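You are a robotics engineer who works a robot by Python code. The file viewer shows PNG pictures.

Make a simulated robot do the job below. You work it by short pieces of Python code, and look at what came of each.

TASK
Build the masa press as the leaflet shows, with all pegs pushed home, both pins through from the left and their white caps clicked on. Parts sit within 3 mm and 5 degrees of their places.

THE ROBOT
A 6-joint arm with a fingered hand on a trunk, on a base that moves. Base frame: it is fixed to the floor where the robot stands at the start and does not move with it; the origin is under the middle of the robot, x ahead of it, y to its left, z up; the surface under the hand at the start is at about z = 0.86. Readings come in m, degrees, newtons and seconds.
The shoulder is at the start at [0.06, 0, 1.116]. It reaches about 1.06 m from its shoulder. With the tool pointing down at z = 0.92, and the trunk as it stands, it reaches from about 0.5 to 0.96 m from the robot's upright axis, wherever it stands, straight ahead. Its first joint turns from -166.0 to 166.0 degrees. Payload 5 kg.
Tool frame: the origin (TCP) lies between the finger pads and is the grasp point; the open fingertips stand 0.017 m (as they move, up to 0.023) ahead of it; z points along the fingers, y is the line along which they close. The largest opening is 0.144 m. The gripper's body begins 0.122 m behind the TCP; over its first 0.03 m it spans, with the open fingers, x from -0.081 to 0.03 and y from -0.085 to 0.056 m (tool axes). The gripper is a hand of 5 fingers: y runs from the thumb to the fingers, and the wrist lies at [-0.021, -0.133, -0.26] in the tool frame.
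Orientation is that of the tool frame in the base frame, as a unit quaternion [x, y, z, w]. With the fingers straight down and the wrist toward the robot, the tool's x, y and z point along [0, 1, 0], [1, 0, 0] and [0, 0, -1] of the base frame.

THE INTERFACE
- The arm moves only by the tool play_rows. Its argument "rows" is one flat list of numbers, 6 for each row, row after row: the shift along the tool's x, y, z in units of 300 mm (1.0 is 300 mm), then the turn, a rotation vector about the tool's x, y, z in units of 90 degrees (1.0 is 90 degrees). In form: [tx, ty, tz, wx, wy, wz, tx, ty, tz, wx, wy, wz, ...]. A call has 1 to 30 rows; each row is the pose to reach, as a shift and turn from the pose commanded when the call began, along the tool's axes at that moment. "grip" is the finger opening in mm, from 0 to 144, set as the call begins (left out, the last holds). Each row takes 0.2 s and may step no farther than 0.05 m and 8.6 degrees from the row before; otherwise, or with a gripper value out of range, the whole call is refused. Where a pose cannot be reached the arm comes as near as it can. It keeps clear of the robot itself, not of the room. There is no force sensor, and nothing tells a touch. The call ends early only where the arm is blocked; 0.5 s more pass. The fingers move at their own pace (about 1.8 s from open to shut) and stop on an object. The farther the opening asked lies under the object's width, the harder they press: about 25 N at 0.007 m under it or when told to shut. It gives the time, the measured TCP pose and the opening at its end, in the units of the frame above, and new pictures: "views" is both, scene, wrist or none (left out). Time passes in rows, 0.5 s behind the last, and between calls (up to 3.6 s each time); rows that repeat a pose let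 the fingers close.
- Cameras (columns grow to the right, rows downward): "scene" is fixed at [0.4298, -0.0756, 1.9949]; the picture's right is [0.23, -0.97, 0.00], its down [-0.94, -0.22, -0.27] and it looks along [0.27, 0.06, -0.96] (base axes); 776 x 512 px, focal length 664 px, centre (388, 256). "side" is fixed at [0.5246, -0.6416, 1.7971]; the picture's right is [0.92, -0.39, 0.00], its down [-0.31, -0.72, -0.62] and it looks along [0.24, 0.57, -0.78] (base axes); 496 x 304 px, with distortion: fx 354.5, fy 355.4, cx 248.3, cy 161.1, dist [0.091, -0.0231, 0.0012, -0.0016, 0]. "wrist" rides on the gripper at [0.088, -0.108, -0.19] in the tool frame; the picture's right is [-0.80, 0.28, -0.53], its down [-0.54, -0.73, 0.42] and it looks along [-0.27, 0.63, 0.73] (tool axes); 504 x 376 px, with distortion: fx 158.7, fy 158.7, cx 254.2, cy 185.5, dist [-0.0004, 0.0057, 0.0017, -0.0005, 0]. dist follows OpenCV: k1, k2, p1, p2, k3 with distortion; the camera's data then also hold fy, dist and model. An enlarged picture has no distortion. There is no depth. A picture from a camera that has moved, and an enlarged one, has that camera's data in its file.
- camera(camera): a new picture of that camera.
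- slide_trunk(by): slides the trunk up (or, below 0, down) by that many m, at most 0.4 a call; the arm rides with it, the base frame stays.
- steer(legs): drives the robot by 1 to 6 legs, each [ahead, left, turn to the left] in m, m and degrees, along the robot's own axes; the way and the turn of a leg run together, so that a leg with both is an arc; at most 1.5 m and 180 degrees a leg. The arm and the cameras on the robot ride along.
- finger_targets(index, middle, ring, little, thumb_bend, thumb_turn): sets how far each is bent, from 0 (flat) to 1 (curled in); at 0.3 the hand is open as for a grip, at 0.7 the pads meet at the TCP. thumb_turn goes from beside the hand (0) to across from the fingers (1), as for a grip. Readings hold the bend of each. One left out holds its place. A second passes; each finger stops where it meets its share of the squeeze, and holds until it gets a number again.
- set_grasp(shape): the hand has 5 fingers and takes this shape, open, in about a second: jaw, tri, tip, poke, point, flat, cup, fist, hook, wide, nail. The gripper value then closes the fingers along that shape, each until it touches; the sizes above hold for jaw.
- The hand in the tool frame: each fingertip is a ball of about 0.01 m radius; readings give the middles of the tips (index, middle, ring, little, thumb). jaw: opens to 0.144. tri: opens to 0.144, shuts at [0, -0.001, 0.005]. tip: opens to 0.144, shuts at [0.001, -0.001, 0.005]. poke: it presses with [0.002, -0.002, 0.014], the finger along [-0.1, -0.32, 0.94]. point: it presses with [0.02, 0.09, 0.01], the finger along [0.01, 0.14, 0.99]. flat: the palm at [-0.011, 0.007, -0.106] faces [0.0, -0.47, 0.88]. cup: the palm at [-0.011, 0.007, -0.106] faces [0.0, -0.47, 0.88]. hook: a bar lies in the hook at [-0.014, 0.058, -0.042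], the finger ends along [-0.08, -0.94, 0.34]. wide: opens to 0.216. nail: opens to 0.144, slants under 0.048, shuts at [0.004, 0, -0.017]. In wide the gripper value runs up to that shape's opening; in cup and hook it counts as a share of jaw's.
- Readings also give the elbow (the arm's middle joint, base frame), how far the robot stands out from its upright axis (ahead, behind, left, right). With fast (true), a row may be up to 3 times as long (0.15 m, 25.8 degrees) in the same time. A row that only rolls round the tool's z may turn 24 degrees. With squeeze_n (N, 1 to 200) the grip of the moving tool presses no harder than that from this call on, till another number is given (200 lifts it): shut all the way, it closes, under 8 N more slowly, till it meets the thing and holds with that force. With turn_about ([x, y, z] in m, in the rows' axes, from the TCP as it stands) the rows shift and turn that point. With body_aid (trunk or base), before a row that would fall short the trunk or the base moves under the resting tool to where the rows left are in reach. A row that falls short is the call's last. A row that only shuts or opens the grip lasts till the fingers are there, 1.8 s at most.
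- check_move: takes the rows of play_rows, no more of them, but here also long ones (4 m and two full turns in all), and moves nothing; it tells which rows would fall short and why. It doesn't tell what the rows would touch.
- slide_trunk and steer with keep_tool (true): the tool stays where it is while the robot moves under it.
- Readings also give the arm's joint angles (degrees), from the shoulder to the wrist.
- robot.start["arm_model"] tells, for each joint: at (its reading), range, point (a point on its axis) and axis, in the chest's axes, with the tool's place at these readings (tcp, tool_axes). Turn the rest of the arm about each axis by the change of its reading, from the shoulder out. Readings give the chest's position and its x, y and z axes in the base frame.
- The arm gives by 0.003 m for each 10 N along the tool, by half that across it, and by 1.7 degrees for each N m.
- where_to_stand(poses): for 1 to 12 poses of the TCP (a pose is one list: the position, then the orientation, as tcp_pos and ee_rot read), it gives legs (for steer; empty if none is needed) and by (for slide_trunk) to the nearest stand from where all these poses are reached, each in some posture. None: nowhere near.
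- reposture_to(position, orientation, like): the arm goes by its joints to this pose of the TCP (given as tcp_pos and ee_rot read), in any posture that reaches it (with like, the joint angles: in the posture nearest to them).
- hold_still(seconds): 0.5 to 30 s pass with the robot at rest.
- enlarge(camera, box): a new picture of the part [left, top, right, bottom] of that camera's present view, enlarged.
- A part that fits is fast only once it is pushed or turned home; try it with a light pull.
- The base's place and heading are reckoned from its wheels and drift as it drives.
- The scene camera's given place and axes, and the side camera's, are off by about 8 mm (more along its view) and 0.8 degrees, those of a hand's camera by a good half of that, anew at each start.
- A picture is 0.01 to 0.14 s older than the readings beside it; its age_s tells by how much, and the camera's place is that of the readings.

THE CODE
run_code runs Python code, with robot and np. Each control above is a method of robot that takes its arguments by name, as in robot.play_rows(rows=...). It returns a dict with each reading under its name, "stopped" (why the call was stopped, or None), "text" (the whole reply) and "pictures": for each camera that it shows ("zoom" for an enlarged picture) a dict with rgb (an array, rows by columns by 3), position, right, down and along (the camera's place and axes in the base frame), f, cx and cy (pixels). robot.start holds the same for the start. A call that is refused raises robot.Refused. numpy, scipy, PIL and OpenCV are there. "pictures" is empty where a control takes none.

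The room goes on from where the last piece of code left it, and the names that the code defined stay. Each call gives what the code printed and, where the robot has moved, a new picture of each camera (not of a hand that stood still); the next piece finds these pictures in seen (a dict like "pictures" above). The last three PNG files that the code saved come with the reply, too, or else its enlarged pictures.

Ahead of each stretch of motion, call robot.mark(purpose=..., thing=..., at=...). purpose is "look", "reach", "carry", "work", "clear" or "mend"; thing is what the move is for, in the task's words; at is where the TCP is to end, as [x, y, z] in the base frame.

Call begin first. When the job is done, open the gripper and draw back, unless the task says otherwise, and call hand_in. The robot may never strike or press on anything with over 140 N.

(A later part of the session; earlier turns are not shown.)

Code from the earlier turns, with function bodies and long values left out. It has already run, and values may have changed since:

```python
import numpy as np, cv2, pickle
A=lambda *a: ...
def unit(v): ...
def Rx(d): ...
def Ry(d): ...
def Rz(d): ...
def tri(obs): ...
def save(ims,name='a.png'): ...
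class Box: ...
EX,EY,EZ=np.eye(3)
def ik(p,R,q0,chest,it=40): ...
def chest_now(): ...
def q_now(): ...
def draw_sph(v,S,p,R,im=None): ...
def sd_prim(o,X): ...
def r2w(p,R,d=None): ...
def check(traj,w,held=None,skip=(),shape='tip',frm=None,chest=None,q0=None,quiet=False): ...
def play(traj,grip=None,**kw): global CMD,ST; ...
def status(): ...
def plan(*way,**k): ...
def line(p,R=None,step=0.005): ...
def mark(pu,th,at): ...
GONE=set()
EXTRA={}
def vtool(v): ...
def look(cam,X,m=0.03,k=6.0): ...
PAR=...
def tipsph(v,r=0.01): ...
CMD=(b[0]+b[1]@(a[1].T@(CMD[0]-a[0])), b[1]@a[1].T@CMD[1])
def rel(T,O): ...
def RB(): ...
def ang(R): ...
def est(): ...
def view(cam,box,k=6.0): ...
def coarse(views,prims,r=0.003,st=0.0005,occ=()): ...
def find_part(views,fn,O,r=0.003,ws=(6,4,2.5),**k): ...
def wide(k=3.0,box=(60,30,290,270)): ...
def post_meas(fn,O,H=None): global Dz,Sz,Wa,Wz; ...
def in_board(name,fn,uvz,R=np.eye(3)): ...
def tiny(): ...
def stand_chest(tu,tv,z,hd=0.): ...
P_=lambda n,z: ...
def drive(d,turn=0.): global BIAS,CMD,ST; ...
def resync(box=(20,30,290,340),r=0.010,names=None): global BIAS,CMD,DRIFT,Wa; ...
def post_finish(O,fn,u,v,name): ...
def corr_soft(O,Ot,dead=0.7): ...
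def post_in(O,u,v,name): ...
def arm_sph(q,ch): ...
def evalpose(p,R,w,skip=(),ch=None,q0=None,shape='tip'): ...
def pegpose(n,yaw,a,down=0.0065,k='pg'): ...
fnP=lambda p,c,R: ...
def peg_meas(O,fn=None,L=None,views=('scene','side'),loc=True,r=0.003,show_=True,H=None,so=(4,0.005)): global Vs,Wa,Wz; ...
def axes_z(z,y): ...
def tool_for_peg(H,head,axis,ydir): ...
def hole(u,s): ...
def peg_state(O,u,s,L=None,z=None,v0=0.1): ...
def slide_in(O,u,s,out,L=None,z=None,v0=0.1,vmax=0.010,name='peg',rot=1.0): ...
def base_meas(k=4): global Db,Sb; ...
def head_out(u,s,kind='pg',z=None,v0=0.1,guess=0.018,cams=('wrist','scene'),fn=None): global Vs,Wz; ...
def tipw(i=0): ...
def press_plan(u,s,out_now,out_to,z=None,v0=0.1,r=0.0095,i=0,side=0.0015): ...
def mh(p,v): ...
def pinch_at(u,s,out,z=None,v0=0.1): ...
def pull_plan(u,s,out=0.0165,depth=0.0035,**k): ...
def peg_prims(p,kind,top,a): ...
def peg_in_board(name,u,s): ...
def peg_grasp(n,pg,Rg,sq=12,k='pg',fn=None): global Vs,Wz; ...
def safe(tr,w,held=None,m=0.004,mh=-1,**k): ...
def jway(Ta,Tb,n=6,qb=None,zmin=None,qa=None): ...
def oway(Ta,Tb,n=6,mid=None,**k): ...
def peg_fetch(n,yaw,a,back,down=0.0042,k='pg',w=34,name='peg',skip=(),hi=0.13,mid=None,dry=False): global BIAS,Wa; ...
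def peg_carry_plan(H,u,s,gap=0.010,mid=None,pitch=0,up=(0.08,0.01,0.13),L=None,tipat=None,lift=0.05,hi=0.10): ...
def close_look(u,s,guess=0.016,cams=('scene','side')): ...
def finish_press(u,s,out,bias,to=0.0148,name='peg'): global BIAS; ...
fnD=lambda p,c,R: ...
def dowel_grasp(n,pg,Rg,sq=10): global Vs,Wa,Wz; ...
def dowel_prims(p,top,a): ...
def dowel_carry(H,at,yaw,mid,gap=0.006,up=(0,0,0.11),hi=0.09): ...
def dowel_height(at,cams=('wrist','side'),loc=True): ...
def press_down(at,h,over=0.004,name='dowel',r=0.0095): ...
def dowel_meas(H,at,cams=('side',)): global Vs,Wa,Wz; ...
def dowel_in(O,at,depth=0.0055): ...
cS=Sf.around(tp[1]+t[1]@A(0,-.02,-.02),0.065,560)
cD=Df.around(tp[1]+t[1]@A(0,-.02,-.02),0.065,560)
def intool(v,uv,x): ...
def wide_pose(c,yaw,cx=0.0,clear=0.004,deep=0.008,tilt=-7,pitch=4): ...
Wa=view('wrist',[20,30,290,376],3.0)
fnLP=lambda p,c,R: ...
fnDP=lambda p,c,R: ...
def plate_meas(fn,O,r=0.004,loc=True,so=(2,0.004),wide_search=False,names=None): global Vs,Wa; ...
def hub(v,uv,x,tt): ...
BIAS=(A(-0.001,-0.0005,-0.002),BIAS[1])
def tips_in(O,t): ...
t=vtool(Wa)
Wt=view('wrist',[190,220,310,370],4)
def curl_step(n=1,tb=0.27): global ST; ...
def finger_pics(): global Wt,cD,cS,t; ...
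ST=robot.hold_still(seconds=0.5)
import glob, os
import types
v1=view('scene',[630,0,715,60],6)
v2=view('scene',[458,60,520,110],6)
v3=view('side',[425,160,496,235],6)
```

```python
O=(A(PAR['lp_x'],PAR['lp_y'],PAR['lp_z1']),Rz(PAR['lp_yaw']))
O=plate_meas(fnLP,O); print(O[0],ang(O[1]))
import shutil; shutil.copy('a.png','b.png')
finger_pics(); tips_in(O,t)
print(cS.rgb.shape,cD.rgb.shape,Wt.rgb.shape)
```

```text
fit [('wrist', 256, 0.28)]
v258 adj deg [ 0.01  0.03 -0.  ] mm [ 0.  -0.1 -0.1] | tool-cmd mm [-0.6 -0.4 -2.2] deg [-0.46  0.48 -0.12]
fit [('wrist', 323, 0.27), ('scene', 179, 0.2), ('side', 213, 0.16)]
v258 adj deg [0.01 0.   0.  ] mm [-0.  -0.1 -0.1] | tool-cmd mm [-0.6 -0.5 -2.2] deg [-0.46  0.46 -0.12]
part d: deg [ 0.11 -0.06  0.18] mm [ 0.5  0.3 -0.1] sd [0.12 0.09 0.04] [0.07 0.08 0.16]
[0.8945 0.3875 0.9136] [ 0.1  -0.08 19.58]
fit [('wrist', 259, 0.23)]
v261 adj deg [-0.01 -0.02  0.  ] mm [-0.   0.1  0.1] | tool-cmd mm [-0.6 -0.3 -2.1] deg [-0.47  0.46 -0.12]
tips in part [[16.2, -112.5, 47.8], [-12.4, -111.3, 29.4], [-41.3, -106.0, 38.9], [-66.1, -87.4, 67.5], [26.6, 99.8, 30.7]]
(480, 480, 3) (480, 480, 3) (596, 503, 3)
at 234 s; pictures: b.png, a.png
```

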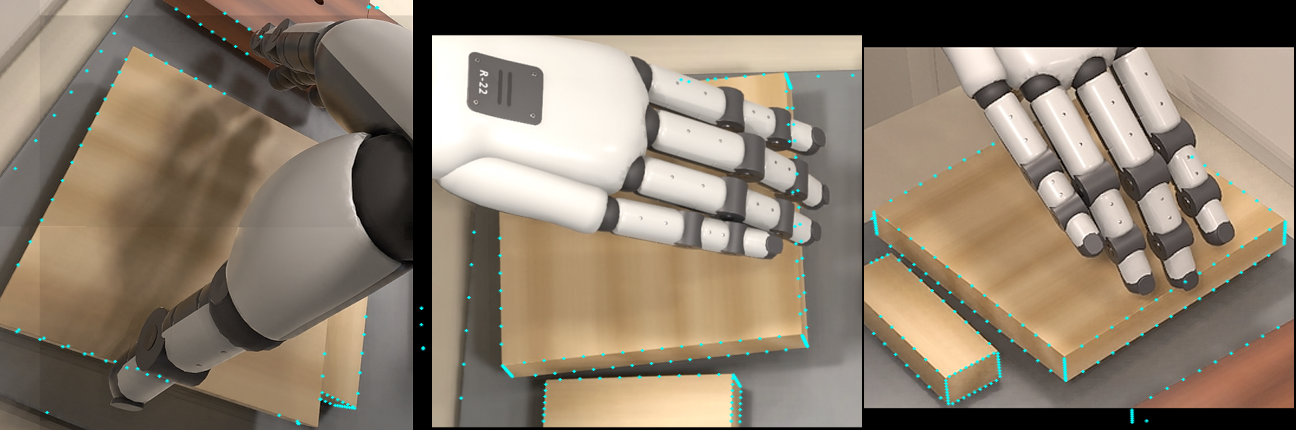

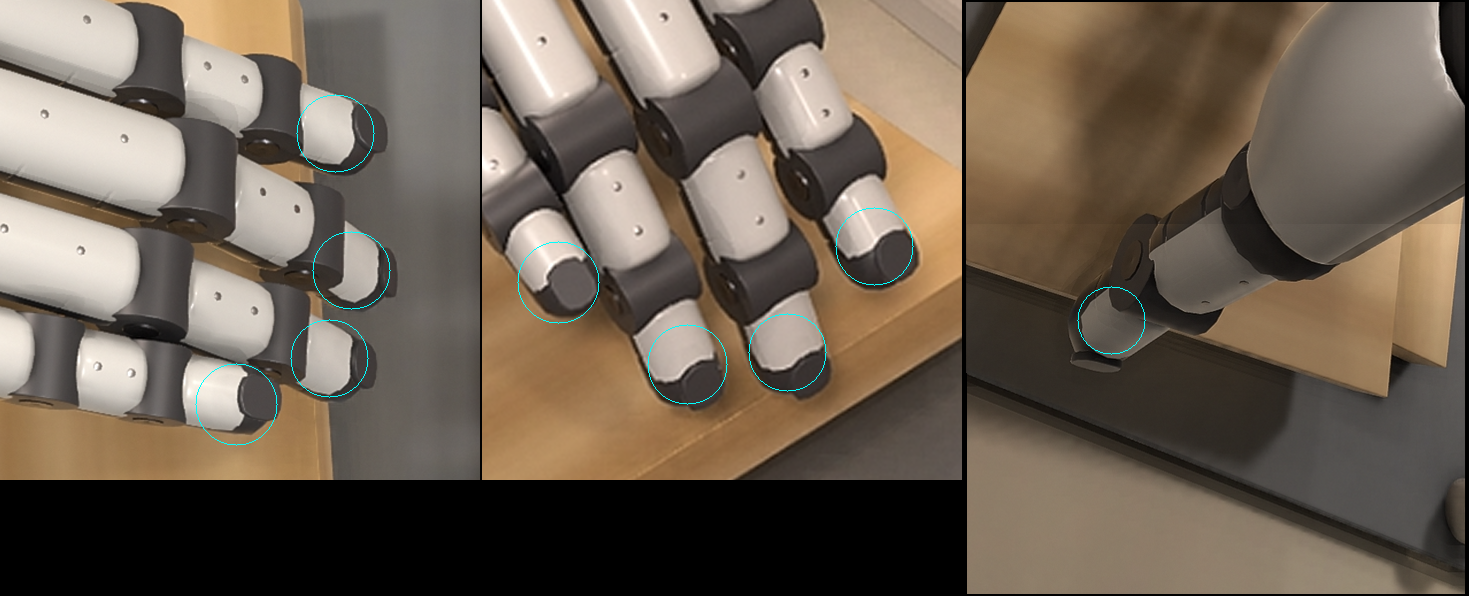

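```python
def T2(a,b):
    r=tri([(cS,a),(cD,b)]); X=r[0] if isinstance(r,tuple) else r
    return (X-t[0])@t[1]
try:
    H_={'iD':T2((263,146),(315,186)),'mD':T2((299,272),(245,288)),'mP':T2((192,219),(179,137)),'rD':T2((258,368),(137,303)),'rP':T2((135,327),(53,153))}
    for k,v in H_.items(): print(k,np.round(v*1000,1))
    F=A(ST['fingertips'])
    for k,i in (('iD',0),('mD',1),('rD',2)):
        d=F[i]-H_[k]; print(k,'len',np.hypot(d[1],d[2]),'ang',np.degrees(np.arctan2(d[1],d[2])))
    for a,b in (('mD','mP'),('rD','rP')):
        d=H_[a]-H_[b]; print(a,b,np.hypot(d[1],d[2]),np.degrees(np.arctan2(d[1],d[2])))
except Exception as e:
    import traceback; traceback.print_exc()
tiny()
```

```text
iD [  4.6 113.3 -42.1]
mD [-24.3 121.1 -32.1]
mP [-25.8 100.6 -69.3]
rD [-51.2 112.3 -38. ]
rP [-54.7  88.3 -73.5]
iD len 0.022792629154227948 ang 43.65757817942722
mD len 0.02383949733152851 ang 25.36296050976147
rD len 0.02154529305079934 ang 46.19715280563898
mD mP 0.04247002996676184 28.8724954393631
rD rP 0.042819264059597795 34.05584331269784
at 234 s; pictures: none, as the robot has not moved
```

```python
def chord_pose(O,F,roll,cu=0.0,h=0.002,off=0.0131,a=None):
    """thumb-middle chord along -v; middle ball `off` outside the right face, both balls h under the top"""
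    a=F[4] if a is None else a; b=F[1]; c=unit(b-a)
    z=unit(EZ-c*c[2]); x=np.cross(c,z); M=np.stack([x,c,z],1)          # chord frame in tool
    W=O[1]@np.stack([EX,-EY,-EZ],1)@Ry(roll)                             # chord frame in world
    R=W@M.T; p=O[0]+O[1]@A(cu,-0.095-off,-h)-R@b
    return p,R
F=A(ST['fingertips']); box=Box(O[0]-O[1]@A(0,0,0.011),O[1],[.095,.095,.011])
for roll in (-10,-5,0,3,6,10):
    T_=chord_pose(O,F,roll,off=0.0116); X=F@T_[1].T+T_[0]
    q,e=ik(*T_,q_now(),r2w(*chest_now()))
    print(roll,np.round((sd_prim(box,X)-0.01)*1000,1),np.round((X[[0,2,4]]-O[0])@O[1]*1000).tolist(),np.round(q),round(e,4),ang(T_[1]@CMD[1].T))
print(robot.start['text'][:300])
```

```text
-10 [ 0.8  1.6  9.1 40.3  3.1] [[32.0, -102.0, 8.0], [-26.0, -107.0, 15.0], [-0.0, 108.0, -2.0]] [-33.  84.   2. -78. 132.  44.] 0.0285 [-4.84 15.79 10.38]
-5 [ 3.   1.6  7.4 36.2  3.1] [[31.0, -102.0, 11.0], [-27.0, -107.0, 13.0], [0.0, 108.0, -2.0]] [-34.  75.  19. -71. 117.  58.] 0.0 [-3.6  10.94 10.38]
0 [ 5.3  1.6  5.6 31.7  3.1] [[30.0, -102.0, 13.0], [-28.0, -107.0, 11.0], [0.0, 108.0, -2.0]] [-34.  63.  41. -64. 100.  75.] 0.0 [-2.35  6.09 10.36]
3 [ 6.6  1.6  4.7 28.9  3.1] [[29.0, -102.0, 15.0], [-29.0, -107.0, 9.0], [-0.0, 108.0, -2.0]] [-34.  59.  48. -62.  93.  82.] 0.0 [-1.61  3.19 10.35]
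6 [ 8.   1.6  3.8 26.   3.1] [[28.0, -102.0, 16.0], [-29.0, -107.0, 8.0], [-0.0, 108.0, -2.0]] [-35.  56.  54. -61.  87.  88.] 0.0 [-0.86  0.28 10.33]
10 [ 9.8  1.6  2.8 21.9  3.1] [[27.0, -102.0, 18.0], [-30.0, -107.0, 5.0], [0.0, 108.0, -2.0]] [-35.  53.  61. -61.  81.  96.] 0.0 [ 0.14 -3.6  10.29]
clock: 0.0
tcp_pos: [0.5308, 0.0934, 1.1395]
ee_rot: [0.707, 0.707, 0.0, 0.0]
width: 0.1439
shape: jaw
bend: [0.3, 0.3, 0.3, 0.3, 0.3, 0.97]
fingertips: [[0.0095, 0.0803, 0.0054], [-0.0165, 0.0821, 0.0061], [-0.0397, 0.0822, -0.0001], [-0.0612, 0.0799, -0.0258], [0.0001, -0.0825, 0.0033]]
joint angl
at 234 s; pictures: none, as the robot has not moved
```

```python
F0=F.copy()
T_=chord_pose(O,F0,2)
mark('reach','light plate',T_[0])
ST=robot.finger_targets(index=.095,ring=.095,middle=.10,thumb_bend=.28,thumb_turn=.98); status()
F=A(ST['fingertips']); print(F,ST['bend'])
for roll in (-2,0,2,4):
    T_=chord_pose(O,F,roll,a=F0[4]); X=F@T_[1].T+T_[0]
    print(roll,np.round((sd_prim(box,X)-0.01)*1000,1),np.round((X-O[0])@O[1]*1000).tolist())
```

```text
t 234.8 tcp [0.9018 0.41   0.9418] err mm [-0.7 -0.1 -2.6] deg [-0.34  0.42 -0.07] w 0.1973 tips [0.0148, 0.1252, -0.0223] [0.0047, -0.0851, 0.0025] q [-34.  63.  37. -66. 105.  82.] chest z 1.1156
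[[ 0.0148  0.1252 -0.0223]
 [-0.015   0.1313 -0.0106]
 [-0.0441  0.1236 -0.02  ]
 [-0.0661  0.1095 -0.0533]
 [ 0.0047 -0.0851  0.0025]] [0.06, 0.1, 0.09, 0.0, 0.29, 0.97]
-2 [ 0.5  3.1  2.4 33.6  4.6] [[30.0, -100.0, 9.0], [0.0, -108.0, -2.0], [-29.0, -104.0, 9.0], [-51.0, -94.0, 44.0], [-1.0, 110.0, -1.0]]
0 [ 1.4  3.1  1.7 31.7  4.6] [[29.0, -100.0, 10.0], [0.0, -108.0, -2.0], [-30.0, -104.0, 8.0], [-53.0, -94.0, 42.0], [-1.0, 110.0, -1.0]]
2 [ 2.3  3.1  1.  29.9  4.6] [[29.0, -100.0, 11.0], [0.0, -108.0, -2.0], [-30.0, -104.0, 7.0], [-54.0, -94.0, 40.0], [-1.0, 110.0, -1.0]]
4 [ 3.3  3.1  0.4 27.9  4.6] [[28.0, -100.0, 12.0], [0.0, -108.0, -2.0], [-30.0, -104.0, 6.0], [-56.0, -94.0, 38.0], [-1.0, 110.0, -1.0]]
at 235 s; pictures: scene, wrist, side
```

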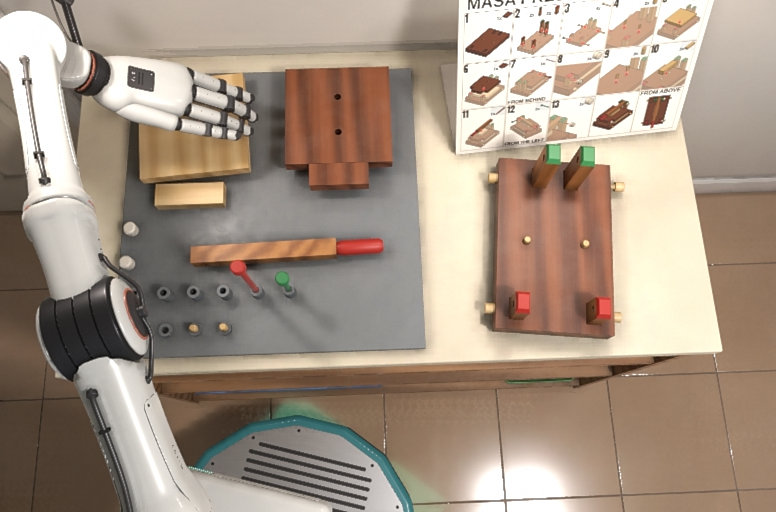

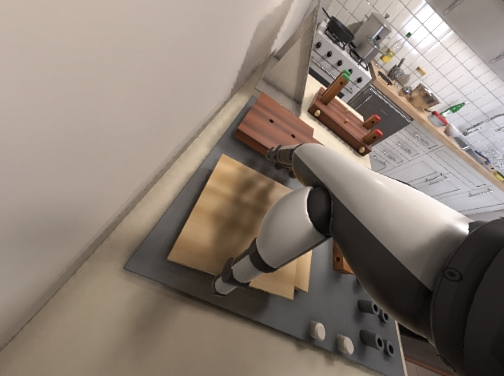

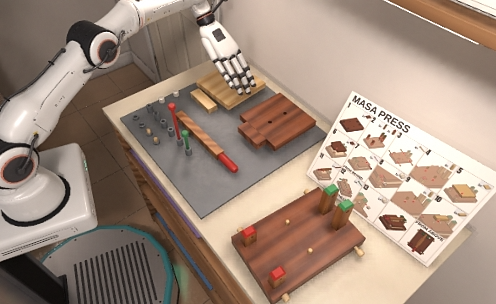

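```python
Tg=chord_pose(O,F,0.5,h=0.0015,a=F0[4])
Rc=BIAS[1].T@Tg[1]; pc=Tg[0]-BIAS[0]
tr=plan((pc+A(0,0,0.012),Rc),vmax=0.025)
q=check(tr,0.2,shape='wide')
play(tr)
O=plate_meas(fnLP,O); t=vtool(Wa); tips_in(O,t); print(O[0],ang(O[1]))
```

```text
rows 3 | hand [] | held [] | ik bad [] | q end [-34.  61.  43. -63.  98.  76.] max dq [0. 1. 3. 1. 3. 3.] min|q5| 98.0
t 236.0 tcp [0.8892 0.4104 0.9229] err mm [-0.2 -1.4 -1.5] deg [-0.36  0.25 -0.15] w 0.1973 tips [0.0148, 0.1252, -0.0223] [0.0047, -0.0851, 0.0025] q [-34.  61.  43. -64.  98.  76.] chest z 1.1156
fit [('wrist', 162, 0.19)]
v265 adj deg [-0.02 -0.25  0.09] mm [-0.  -1.   1.7] | tool-cmd mm [-0.6 -1.3 -0.4] deg [-0.5   0.21 -0.04]
fit [('wrist', 226, 0.21), ('scene', 176, 0.17), ('side', 208, 0.13)]
v265 adj deg [-0.04 -0.27  0.1 ] mm [-0.2 -1.   1.6] | tool-cmd mm [-0.8 -1.4 -0.5] deg [-0.51  0.19 -0.03]
part d: deg [-0.04 -0.01  0.  ] mm [-0. -0.  0.] sd [0.12 0.09 0.04] [0.08 0.08 0.17]
tips in part [[28.7, -100.9, 24.9], [-0.3, -109.0, 12.3], [-30.1, -104.7, 21.6], [-53.8, -95.0, 55.3], [-1.2, 108.7, 13.3]]
[0.8945 0.3875 0.9136] [ 0.06 -0.09 19.59]
at 236 s; pictures: scene, wrist, side, a.png
```

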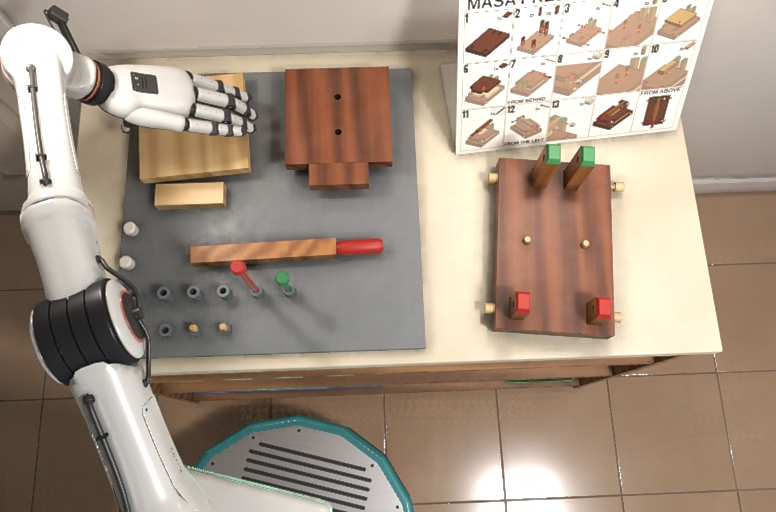

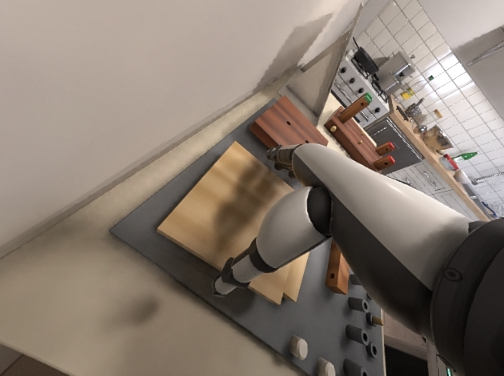

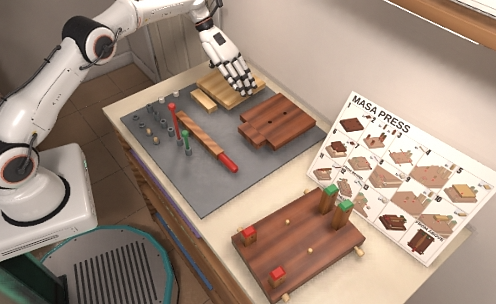

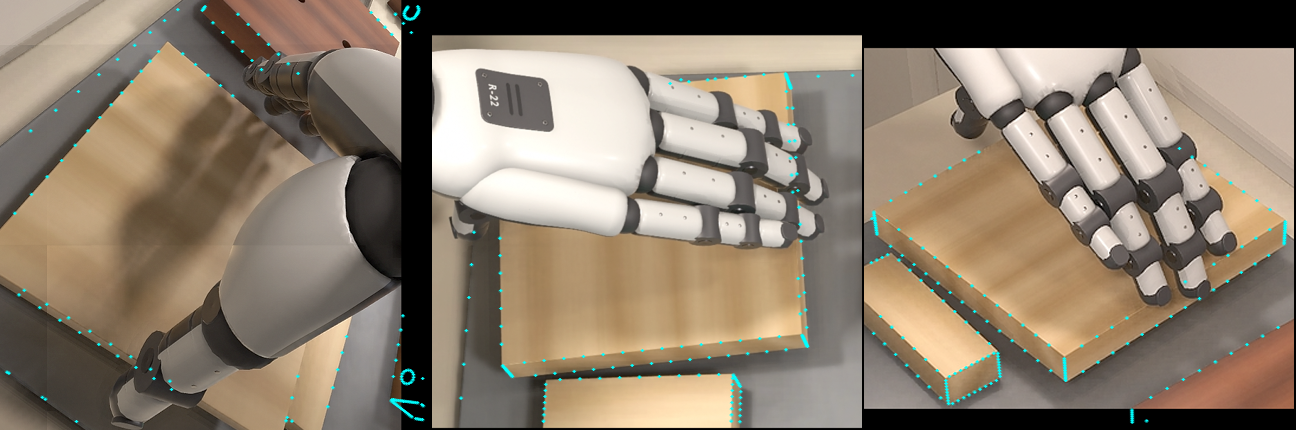

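```python
play(line(CMD[0]+O[1]@A(0.0007,0.0005,-0.0139),step=0.007))
O=plate_meas(fnLP,O); t=vtool(Wa); tips_in(O,t)
ST=robot.finger_targets(middle=.2,thumb_bend=.45,thumb_turn=.98); status()
print(A(ST['fingertips']),ST['bend'])
O=plate_meas(fnLP,O); t=vtool(Wa); tips_in(O,t); print(O[0],ang(O[1]))
finger_pics()
```

```text
t 236.8 tcp [0.8885 0.4108 0.9084] err mm [-1.5 -1.7 -2.1] deg [-0.44  0.11 -0.15] w 0.1973 tips [0.0148, 0.1252, -0.0223] [0.0047, -0.0851, 0.0025] q [-34.  61.  44. -63.  97.  78.] chest z 1.1156
fit [('wrist', 144, 0.15)]
v268 adj deg [-0.01  0.08 -0.13] mm [-0.6 -0.4 -1.1] | tool-cmd mm [-1.2 -1.7 -1.5] deg [-0.51  0.3  -0.16]
fit [('wrist', 210, 0.19), ('scene', 174, 0.17), ('side', 206, 0.13)]
v268 adj deg [-0.03  0.02 -0.09] mm [-0.9 -0.5 -1.2] | tool-cmd mm [-1.5 -1.8 -1.7] deg [-0.53  0.24 -0.13]
part d: deg [-0.02  0.01  0.  ] mm [ 0.  0. -0.] sd [0.12 0.08 0.04] [0.08 0.08 0.16]
tips in part [[28.2, -100.6, 9.8], [-0.7, -108.7, -2.8], [-30.5, -104.3, 6.5], [-53.9, -97.8, 43.9], [-1.3, 109.0, -1.7]]
t 237.9 tcp [0.8879 0.4109 0.9089] err mm [-2.1 -1.6 -1.6] deg [-0.58  0.19 -0.04] w 0.2016 tips [0.0148, 0.1252, -0.0223] [0.0072, -0.0895, -0.0005] q [-34.  61.  44. -63.  97.  78.] chest z 1.1156
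[[ 0.0148  0.1252 -0.0223]
 [-0.0167  0.1184 -0.0022]
 [-0.0441  0.1236 -0.02  ]
 [-0.0661  0.1125 -0.0572]
 [ 0.0072 -0.0895 -0.0005]] [0.06, 0.15, 0.09, 0.0, 0.21, 0.98]
fit [('wrist', 145, 0.18)]
v271 adj deg [-0.25 -0.16  0.08] mm [-0.8  0.4  1.1] | tool-cmd mm [-2.  -1.3 -0.4] deg [-0.77  0.14 -0.08]
coarse [-2.   3.3 -0. ]
fit [('wrist', 195, 0.34), ('scene', 141, 0.27), ('side', 200, 0.26)]
v271 adj deg [-0.31 -0.24  0.16] mm [-1.3  0.2  0.6] | tool-cmd mm [-2.6 -1.6 -0.9] deg [-0.82  0.06 -0.  ]
part d: deg [-0.59 -0.18 -1.2 ] mm [-2.   3.9  1. ] sd [0.16 0.1  0.05] [0.1  0.12 0.22]
tips in part [[31.2, -107.4, 9.2], [-0.7, -102.9, -11.0], [-27.5, -112.5, 5.8], [-51.1, -106.7, 43.2], [-1.3, 105.9, 2.0]]
[0.8905 0.3947 0.9146] [-0.58 -0.16 18.39]
fit [('wrist', 146, 0.17)]
v274 adj deg [-0.03 -0.01 -0.01] mm [ 0.  0. -0.] | tool-cmd mm [-2.  -1.3 -0.5] deg [-0.79  0.13 -0.09]
at 238 s; pictures: scene, wrist, side, a.png
```

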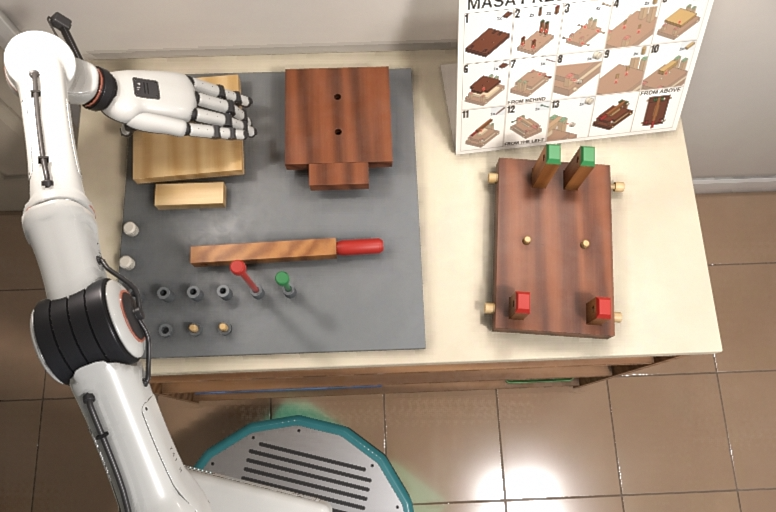

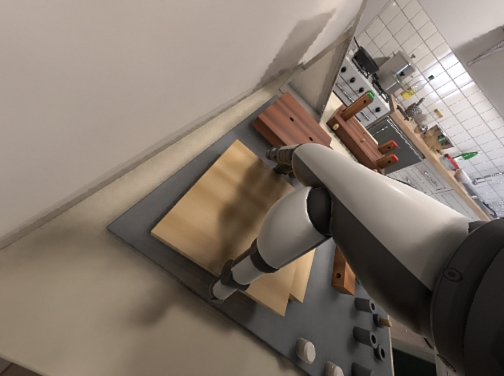

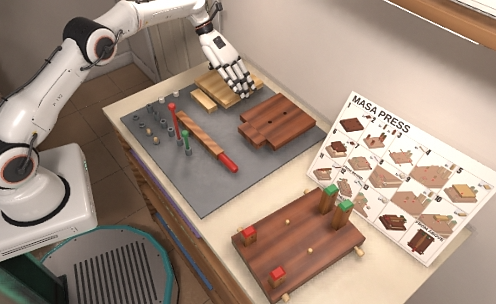

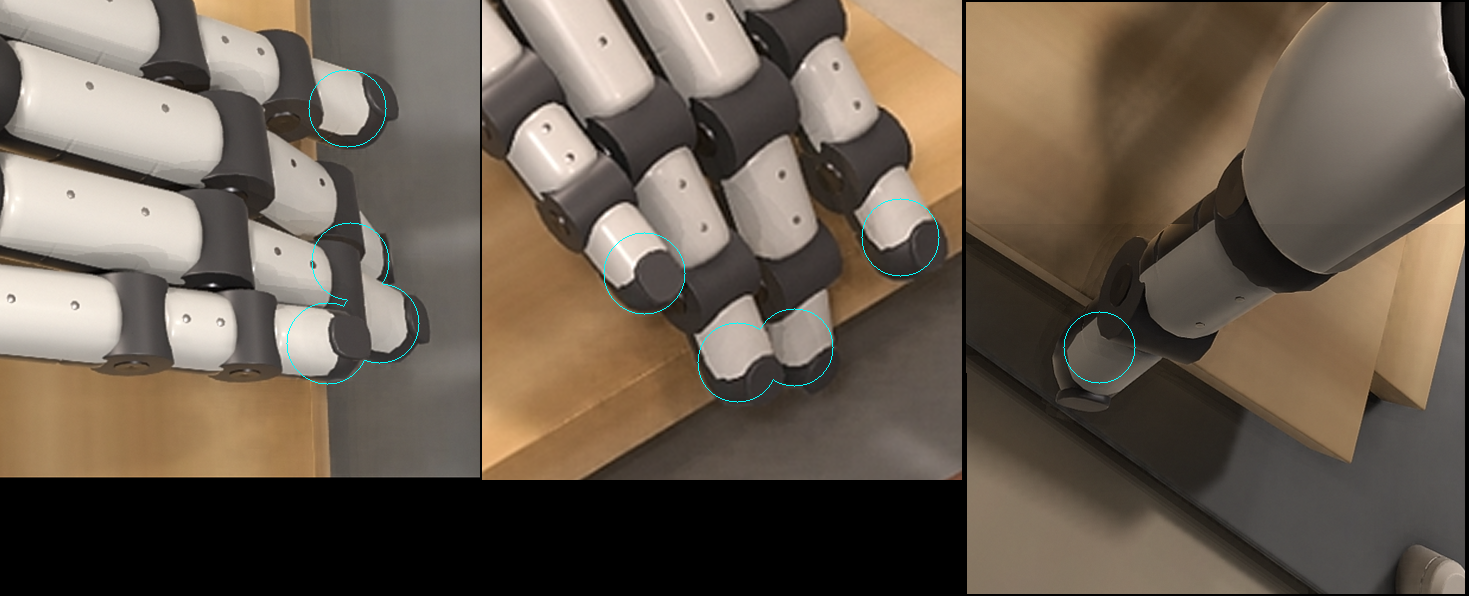

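```python
F=A(ST['fingertips'])
for x in (0.016,0.018,0.020):
    h=hub(Wt,(154,283),x,t); d=F[4]-h; print('now',np.round(h*1000,1),np.hypot(d[1],d[2]),np.degrees(np.arctan2(-d[1],d[2])))
    h=hub(Wt,(167,262),x-0.002,t); d=F0[4]-h; print('before',np.round(h*1000,1),np.hypot(d[1],d[2]),np.degrees(np.arctan2(-d[1],d[2])))
S2=look('scene',[t[0]+t[1]@F[4]],0.03); D2=look('side',[t[0]+t[1]@F[4]],0.03)
save([draw_sph(v,tipsph(v),*t) for v in (S2,D2)],'a.png')
```

```text
now [ 16.  -76.4 -18.6] 0.022320111164241693 35.86964475862668
before [ 14.  -70.2 -17.1] 0.02389060854732013 29.620675615539362
now [ 18.  -77.3 -23.6] 0.02613308178810295 27.824559492114222
before [ 16.  -71.2 -22. ] 0.027866263584309825 22.75972471253268
now [ 20.  -78.2 -28.6] 0.03032702697146191 21.912482402316837
before [ 18.  -72.2 -26.9] 0.03213996460577055 17.665241507194985
at 238 s; pictures: a.png
```

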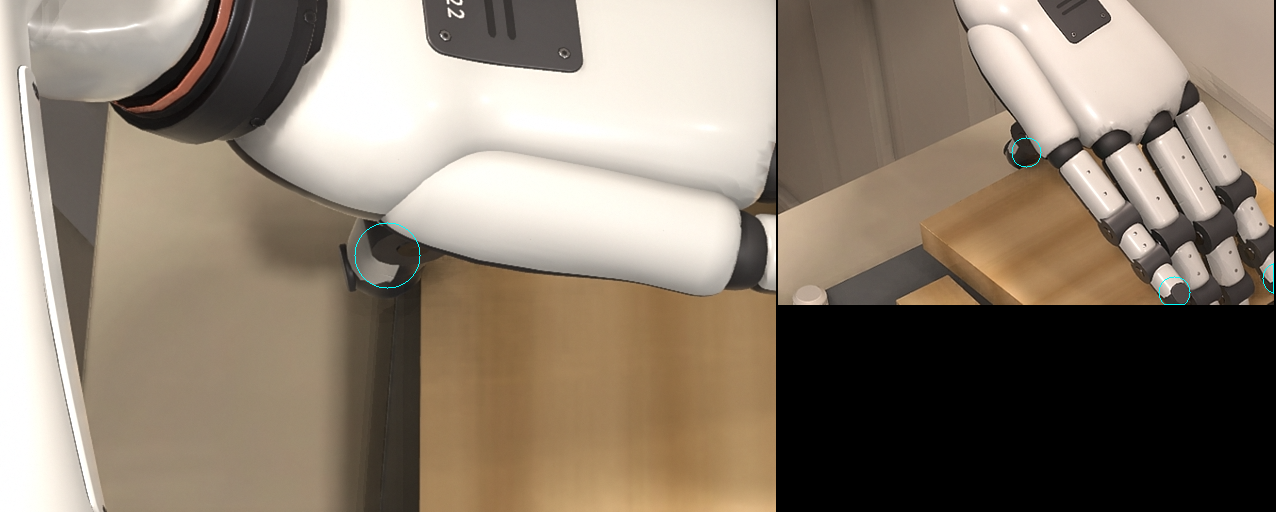

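```python
ST=robot.finger_targets(middle=.11); status(); print(A(ST['fingertips'])[[1,4]],ST['bend'])
if ST['fingertips'][4][1]<-0.083:
    ST=robot.finger_targets(thumb_bend=.45,thumb_turn=.98); status(); print(A(ST['fingertips'])[[1,4]],ST['bend'])
O=plate_meas(fnLP,O,wide_search=True); t=vtool(Wa); tips_in(O,t); print(O[0],ang(O[1]))
finger_pics()
```

```text
t 239.2 tcp [0.8882 0.4108 0.908 ] err mm [-1.8 -1.7 -2.5] deg [-0.33  0.14 -0.26] w 0.2027 tips [0.0148, 0.1252, -0.0223] [0.0087, -0.0912, 0.0003] q [-34.  61.  44. -63.  97.  78.] chest z 1.1155
[[-0.0157  0.1285 -0.0081]
 [ 0.0087 -0.0912  0.0003]] [0.06, 0.11, 0.09, 0.0, 0.24, 0.98]
t 240.5 tcp [0.8882 0.4108 0.9082] err mm [-1.8 -1.7 -2.3] deg [-0.33  0.14 -0.26] w 0.1983 tips [0.0148, 0.1252, -0.0223] [-0.013, -0.0842, 0.0] q [-34.  61.  44. -63.  97.  78.] chest z 1.1155
[[-0.0157  0.1285 -0.0081]
 [-0.013  -0.0842  0.    ]] [0.06, 0.11, 0.09, 0.0, 0.27, 1.0]
fit [('wrist', 139, 0.24)]
v280 adj deg [ 0.3  -0.15 -0.14] mm [ 0.3  0.5 -1.9] | tool-cmd mm [-1.7 -0.8 -2.4] deg [-0.49 -0.02 -0.23]
coarse [ 0.7 -0.  -2.7]
fit [('wrist', 192, 0.33), ('scene', 114, 0.64), ('side', 193, 0.58)]
v280 adj deg [ 0.35 -0.09 -0.09] mm [ 0.1  0.3 -1.6] | tool-cmd mm [-1.9 -1.  -2.1] deg [-0.45  0.04 -0.18]
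part d: deg [-1.61 -0.72  0.4 ] mm [-0.5  0.4 -0.7] sd [0.22 0.12 0.06] [0.14 0.13 0.28]
tips in part [[24.7, -107.4, 7.3], [-5.3, -110.8, -7.9], [-34.1, -108.7, 3.8], [-57.4, -102.8, 41.4], [-14.2, 101.4, 6.5]]
[0.8917 0.3931 0.9112] [-2.3  -0.59 21.79]
fit [('wrist', 143, 0.22)]
v283 adj deg [ 0.   -0.05 -0.02] mm [0.  0.1 0. ] | tool-cmd mm [-1.7 -0.7 -2.3] deg [-0.49 -0.07 -0.25]
at 240 s; pictures: scene, wrist, side, a.png
```

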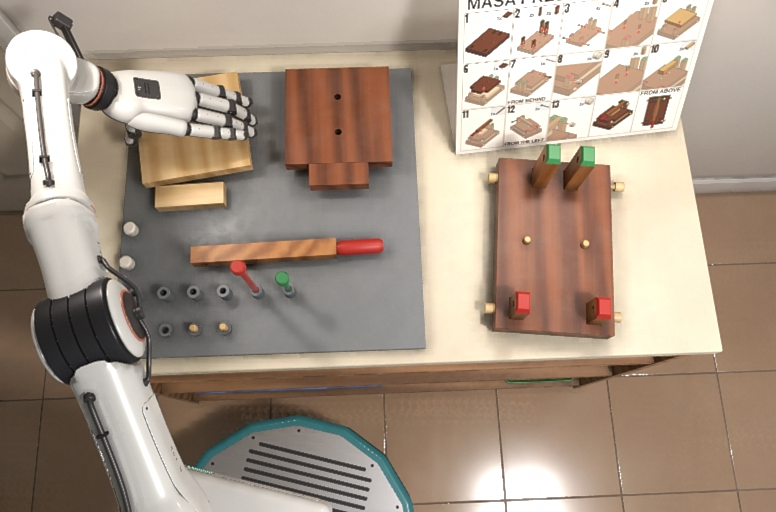

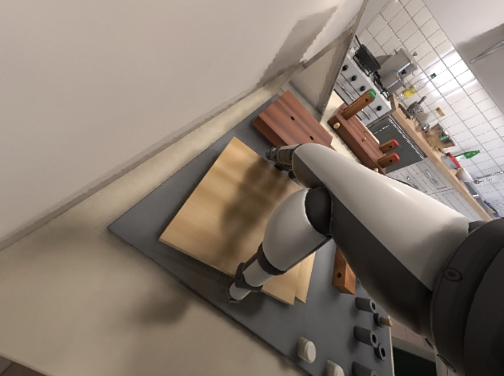

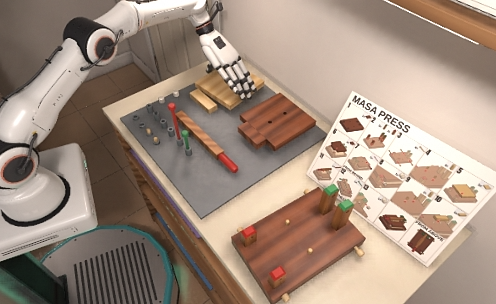

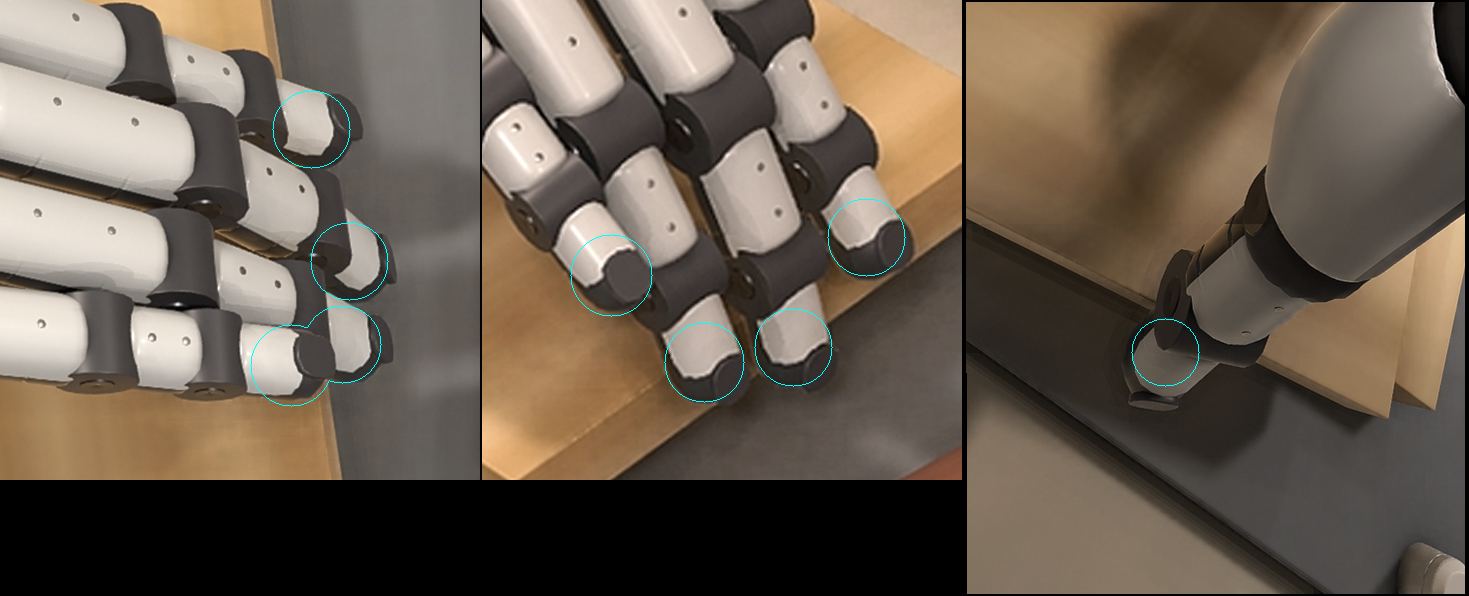

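```python
O=plate_meas(fnLP,O,wide_search=True,so=(4,0.005)); O=plate_meas(fnLP,O,so=(4,0.005)); t=vtool(Wa); tips_in(O,t); print(O[0],ang(O[1]), 'tilt in part',ang(Rz(-np.degrees(np.arctan2(O[1][1,0],O[1][0,0])))@O[1]))
```

```text
fit [('wrist', 138, 0.23)]
v287 adj deg [ 0.01 -0.    0.01] mm [ 0.  -0.1 -0.1] | tool-cmd mm [-1.7 -0.8 -2.4] deg [-0.48 -0.08 -0.24]
fit [('wrist', 203, 0.2), ('scene', 183, 0.27), ('side', 197, 0.34)]
v287 adj deg [0.07 0.11 0.05] mm [-0.2 -0.3  0.4] | tool-cmd mm [-1.9 -0.9 -1.9] deg [-0.42  0.03 -0.2 ]
part d: deg [2.04 0.96 0.01] mm [-0.2 -0.7  2.7] sd [0.13 0.08 0.04] [0.09 0.09 0.19]
fit [('wrist', 138, 0.23)]
v290 adj deg [ 0.  0. -0.] mm [0. 0. 0.] | tool-cmd mm [-1.6 -0.8 -2.4] deg [-0.48 -0.07 -0.24]
fit [('wrist', 203, 0.21), ('scene', 187, 0.23), ('side', 200, 0.33)]
v290 adj deg [0.06 0.12 0.05] mm [-0.3 -0.2  0.5] | tool-cmd mm [-1.9 -1.  -2. ] deg [-0.42  0.04 -0.19]
part d: deg [0.03 0.   0.02] mm [-0.7 -0.   0.7] sd [0.13 0.08 0.04] [0.08 0.09 0.19]
tips in part [[22.5, -104.5, 9.7], [-7.6, -107.4, -5.4], [-36.3, -103.8, 6.2], [-59.3, -95.6, 43.5], [-8.9, 105.4, 0.6]]
[0.8915 0.3894 0.9133] [-0.06 -0.11 23.82] tilt in part [-0.08 -0.09 -0.  ]
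at 240 s; pictures: a.png
```

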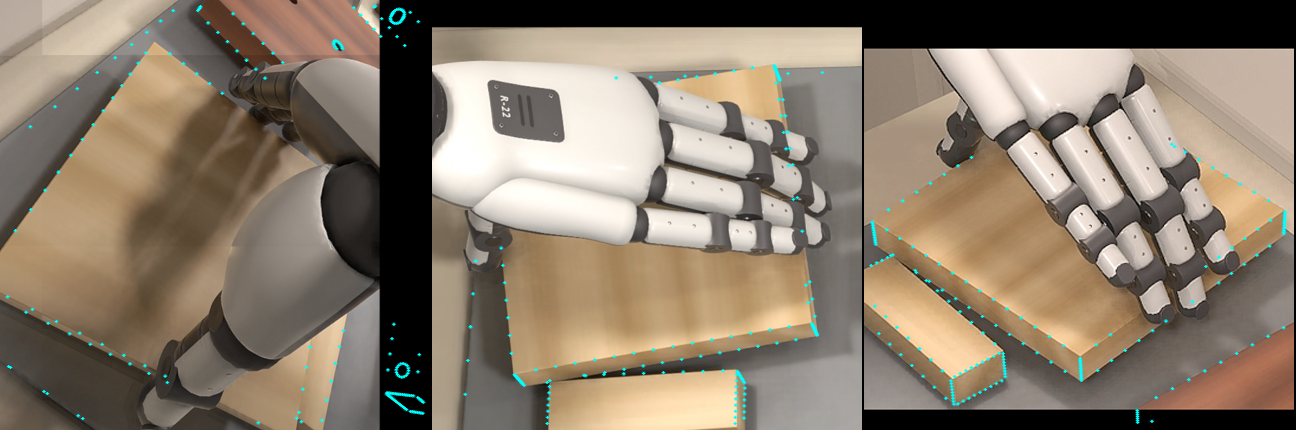

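```python
H0=rel(t,O)
mark('carry','light plate',CMD[0]+A(0,0,0.009))
play(line(CMD[0]+A(0,0,0.009),step=0.003))
print(A(ST['fingertips'])[[1,2,4]],ST['bend'])
O0=O
O=(O0[0]+A(0,0,0.006),O0[1])
O=plate_meas(fnLP,O,r=0.007,so=(4,0.005)); O=plate_meas(fnLP,O,so=(4,0.005)); t=vtool(Wa); tips_in(O,t); print((O[0]-O0[0])*1000,ang(O0[1].T@O[1]))
```

```text
t 241.7 tcp [0.889  0.4111 0.917 ] err mm [-1.  -1.4 -2.5] deg [-0.44  0.12 -0.27] w 0.1999 tips [0.0148, 0.1252, -0.0223] [-0.0042, -0.0884, 0.0017] q [-34.  61.  43. -63.  98.  76.] chest z 1.1155
[[-0.0149  0.1279 -0.0079]
 [-0.0441  0.1236 -0.02  ]
 [-0.0042 -0.0884  0.0017]] [0.06, 0.11, 0.09, 0.0, 0.25, 1.0]
fit [('wrist', 137, 0.24)]
v293 adj deg [-0.06 -0.09  0.05] mm [1.  0.5 0.1] | tool-cmd mm [-0.7 -0.3 -2.3] deg [-0.53 -0.16 -0.19]
coarse [-0.  -0.  -5.8]
fit [('wrist', 202, 0.22), ('scene', 182, 0.22), ('side', 191, 0.3)]
v293 adj deg [0.   0.01 0.07] mm [0.7 0.3 0.6] | tool-cmd mm [-0.9 -0.4 -1.8] deg [-0.47 -0.07 -0.17]
part d: deg [-0.05 -0.02 -0.03] mm [ 0.   0.1 -0.2] sd [0.13 0.09 0.04] [0.08 0.09 0.19]
fit [('wrist', 138, 0.24)]
v296 adj deg [-0.   -0.01  0.  ] mm [-0. -0. -0.] | tool-cmd mm [-0.7 -0.3 -2.3] deg [-0.53 -0.17 -0.19]
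fit [('wrist', 204, 0.2), ('scene', 183, 0.26), ('side', 198, 0.31)]
v296 adj deg [0.05 0.09 0.03] mm [-0.2 -0.2  0.4] | tool-cmd mm [-0.9 -0.5 -1.8] deg [-0.48 -0.07 -0.16]
part d: deg [ 0.05 -0.01  0.03] mm [-0.7 -0.  -0. ] sd [0.13 0.09 0.04] [0.09 0.09 0.19]
tips in part [[23.7, -104.4, 19.0], [-5.6, -106.8, 3.8], [-35.2, -103.8, 15.5], [-58.2, -95.5, 52.8], [0.9, 109.9, 8.4]]
[ 0.0311  0.0558 -0.0546] [-0.01 -0.03  0.  ]
at 242 s; pictures: scene, wrist, side, a.png
```

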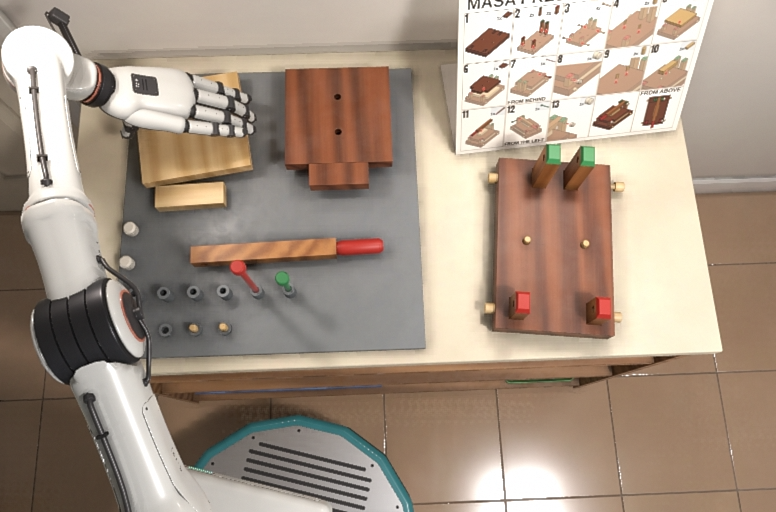

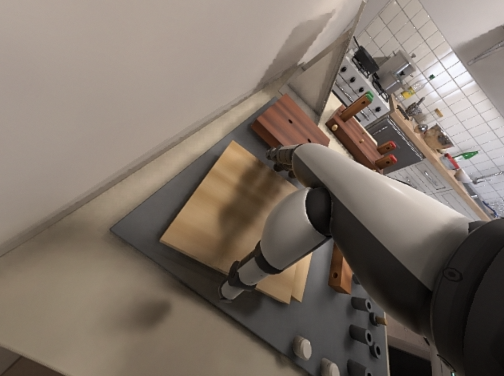

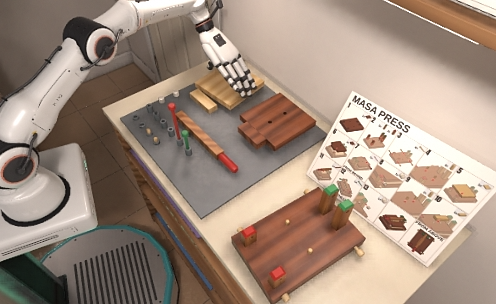

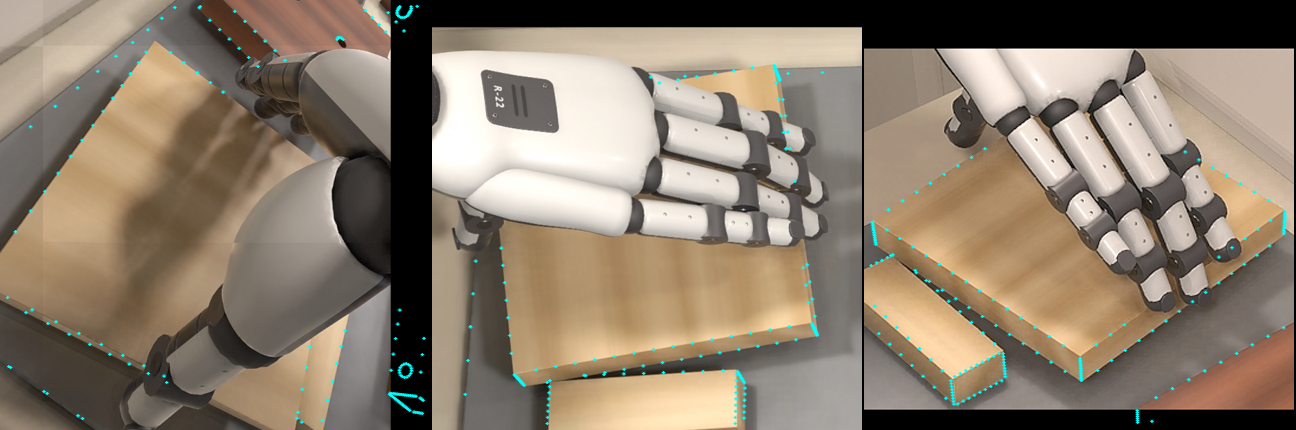

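```python
mark('mend','light plate',CMD[0])
ST=robot.finger_targets(index=.075,ring=.075,middle=.085,thumb_bend=.29,thumb_turn=.98); status()
F=A(ST['fingertips']); print(F,ST['bend'])
def chord2(O,a,b,ha,hb,off,roll,cu=0.0):
    c=unit(b-a); L=np.linalg.norm(b-a); z=unit(EZ-c*c[2]); x=np.cross(c,z); M=np.stack([x,c,z],1)
    W=O[1]@np.stack([EX,-EY,-EZ],1)@Rx(np.degrees(np.arcsin((hb-ha)/L)))@Ry(roll)
    R=W@M.T; return O[0]+O[1]@A(cu,-0.095-off,-hb)-R@b,R
box=Box(O[0]-O[1]@A(0,0,0.011),O[1],[.095,.095,.011])
for roll in (0,2,4):
    T_=chord2(O,F[4],F[1],0.0045,0.0005,0.0122,roll); X=F@T_[1].T+T_[0]
    q,e=ik(*T_,q_now(),r2w(*chest_now()))
    print(roll,np.round((sd_prim(box,X)-0.01)*1000,1),np.round((X-O[0])@O[1]*1000).tolist(),np.round(q),round(e,4),ang(T_[1]@est()[1].T))
```

```text
t 242.6 tcp [0.8889 0.4112 0.9169] err mm [-1.1 -1.3 -2.6] deg [-0.58  0.19 -0.04] w 0.2002 tips [0.0149, 0.1281, -0.0245] [0.0051, -0.0843, 0.0014] q [-34.  61.  43. -63.  98.  76.] chest z 1.1156
[[ 0.0149  0.1281 -0.0245]
 [-0.0141  0.1336 -0.0135]
 [-0.0444  0.1276 -0.023 ]
 [-0.0661  0.1125 -0.0572]
 [ 0.0051 -0.0843  0.0014]] [0.05, 0.08, 0.07, 0.0, 0.29, 0.96]
0 [ 1.9  2.2  3.1 34.   7. ] [[28.0, -100.0, 11.0], [-0.0, -107.0, -0.0], [-31.0, -104.0, 9.0], [-54.0, -93.0, 44.0], [-0.0, 112.0, -4.0]] [-35.  60.  47. -63.  94.  77.] 0.0 [-1.2   0.68  3.97]
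2 [ 2.8  2.2  2.4 32.1  7. ] [[28.0, -100.0, 12.0], [-0.0, -107.0, -0.0], [-31.0, -104.0, 8.0], [-55.0, -93.0, 42.0], [-0.0, 112.0, -4.0]] [-35.  58.  51. -62.  90.  81.] 0.0 [-0.45 -1.18  3.99]
4 [ 3.7  2.2  1.7 30.1  7. ] [[28.0, -100.0, 13.0], [-0.0, -107.0, -0.0], [-31.0, -104.0, 7.0], [-57.0, -93.0, 40.0], [-0.0, 112.0, -5.0]] [-35.  56.  55. -62.  87.  85.] 0.0 [ 0.29 -3.04  4.02]
at 243 s; pictures: scene, wrist, side
```

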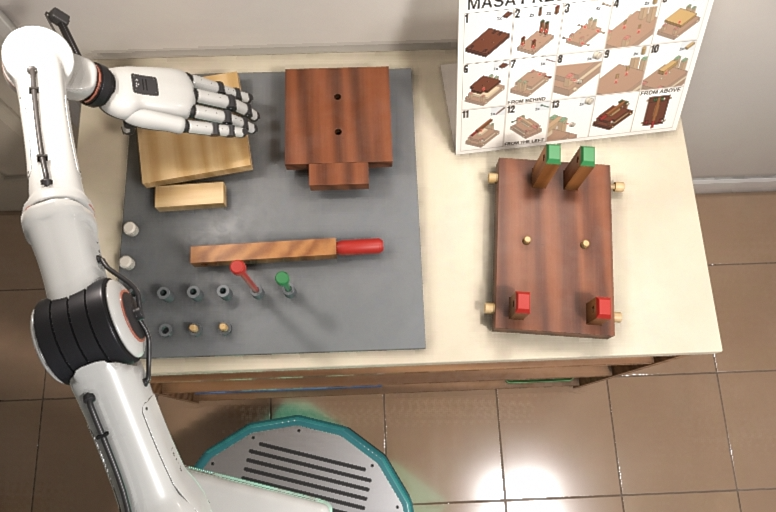

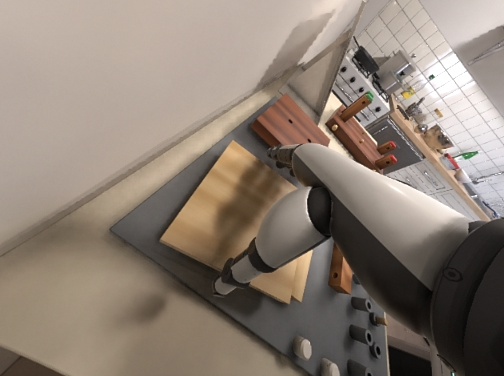

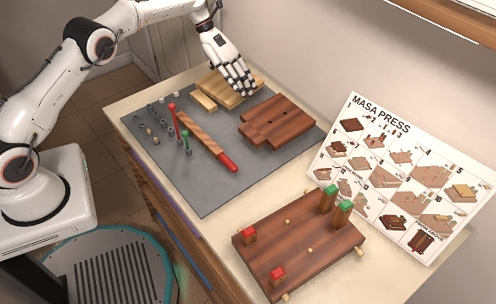

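```python
Tg=chord2(O,F[4],F[1],0.0045,0.0005,0.0122,1)
mark('mend','light plate',Tg[0])
play(line(Tg[0]-BIAS[0],BIAS[1].T@Tg[1],step=0.005))
O=plate_meas(fnLP,O); t=vtool(Wa); tips_in(O,t); print(O[0],ang(O[1]))
```

```text
t 244.3 tcp [0.8825 0.4153 0.9069] err mm [-0.8 -0.7 -1.3] deg [-0.3   0.56  0.13] w 0.2003 tips [0.0144, 0.1277, -0.0255] [0.0051, -0.0859, 0.0021] q [-35.  59.  49. -62.  93.  78.] chest z 1.1155
fit [('wrist', 123, 0.36)]
v299 adj deg [0.07 0.39 0.05] mm [ 0.7 -0.2 -0. ] | tool-cmd mm [ 0.  -0.5 -2.4] deg [-0.46  0.21 -0.14]
fit [('wrist', 187, 0.39), ('scene', 192, 0.27), ('side', 200, 0.24)]
v299 adj deg [0.03 0.29 0.24] mm [-0.2 -0.7 -0.4] | tool-cmd mm [-0.9 -1.  -2.7] deg [-0.5   0.11  0.05]
part d: deg [0.23 0.18 0.18] mm [-0.9 -0.5  1.4] sd [0.13 0.09 0.04] [0.09 0.09 0.19]
tips in part [[27.9, -99.6, 11.3], [0.2, -107.4, -1.4], [-30.6, -104.6, 7.8], [-54.1, -93.1, 42.2], [-0.2, 113.4, -6.6]]
[0.8913 0.3889 0.9139] [ 0.2  -0.01 24.  ]
at 244 s; pictures: scene, wrist, side, a.png
```

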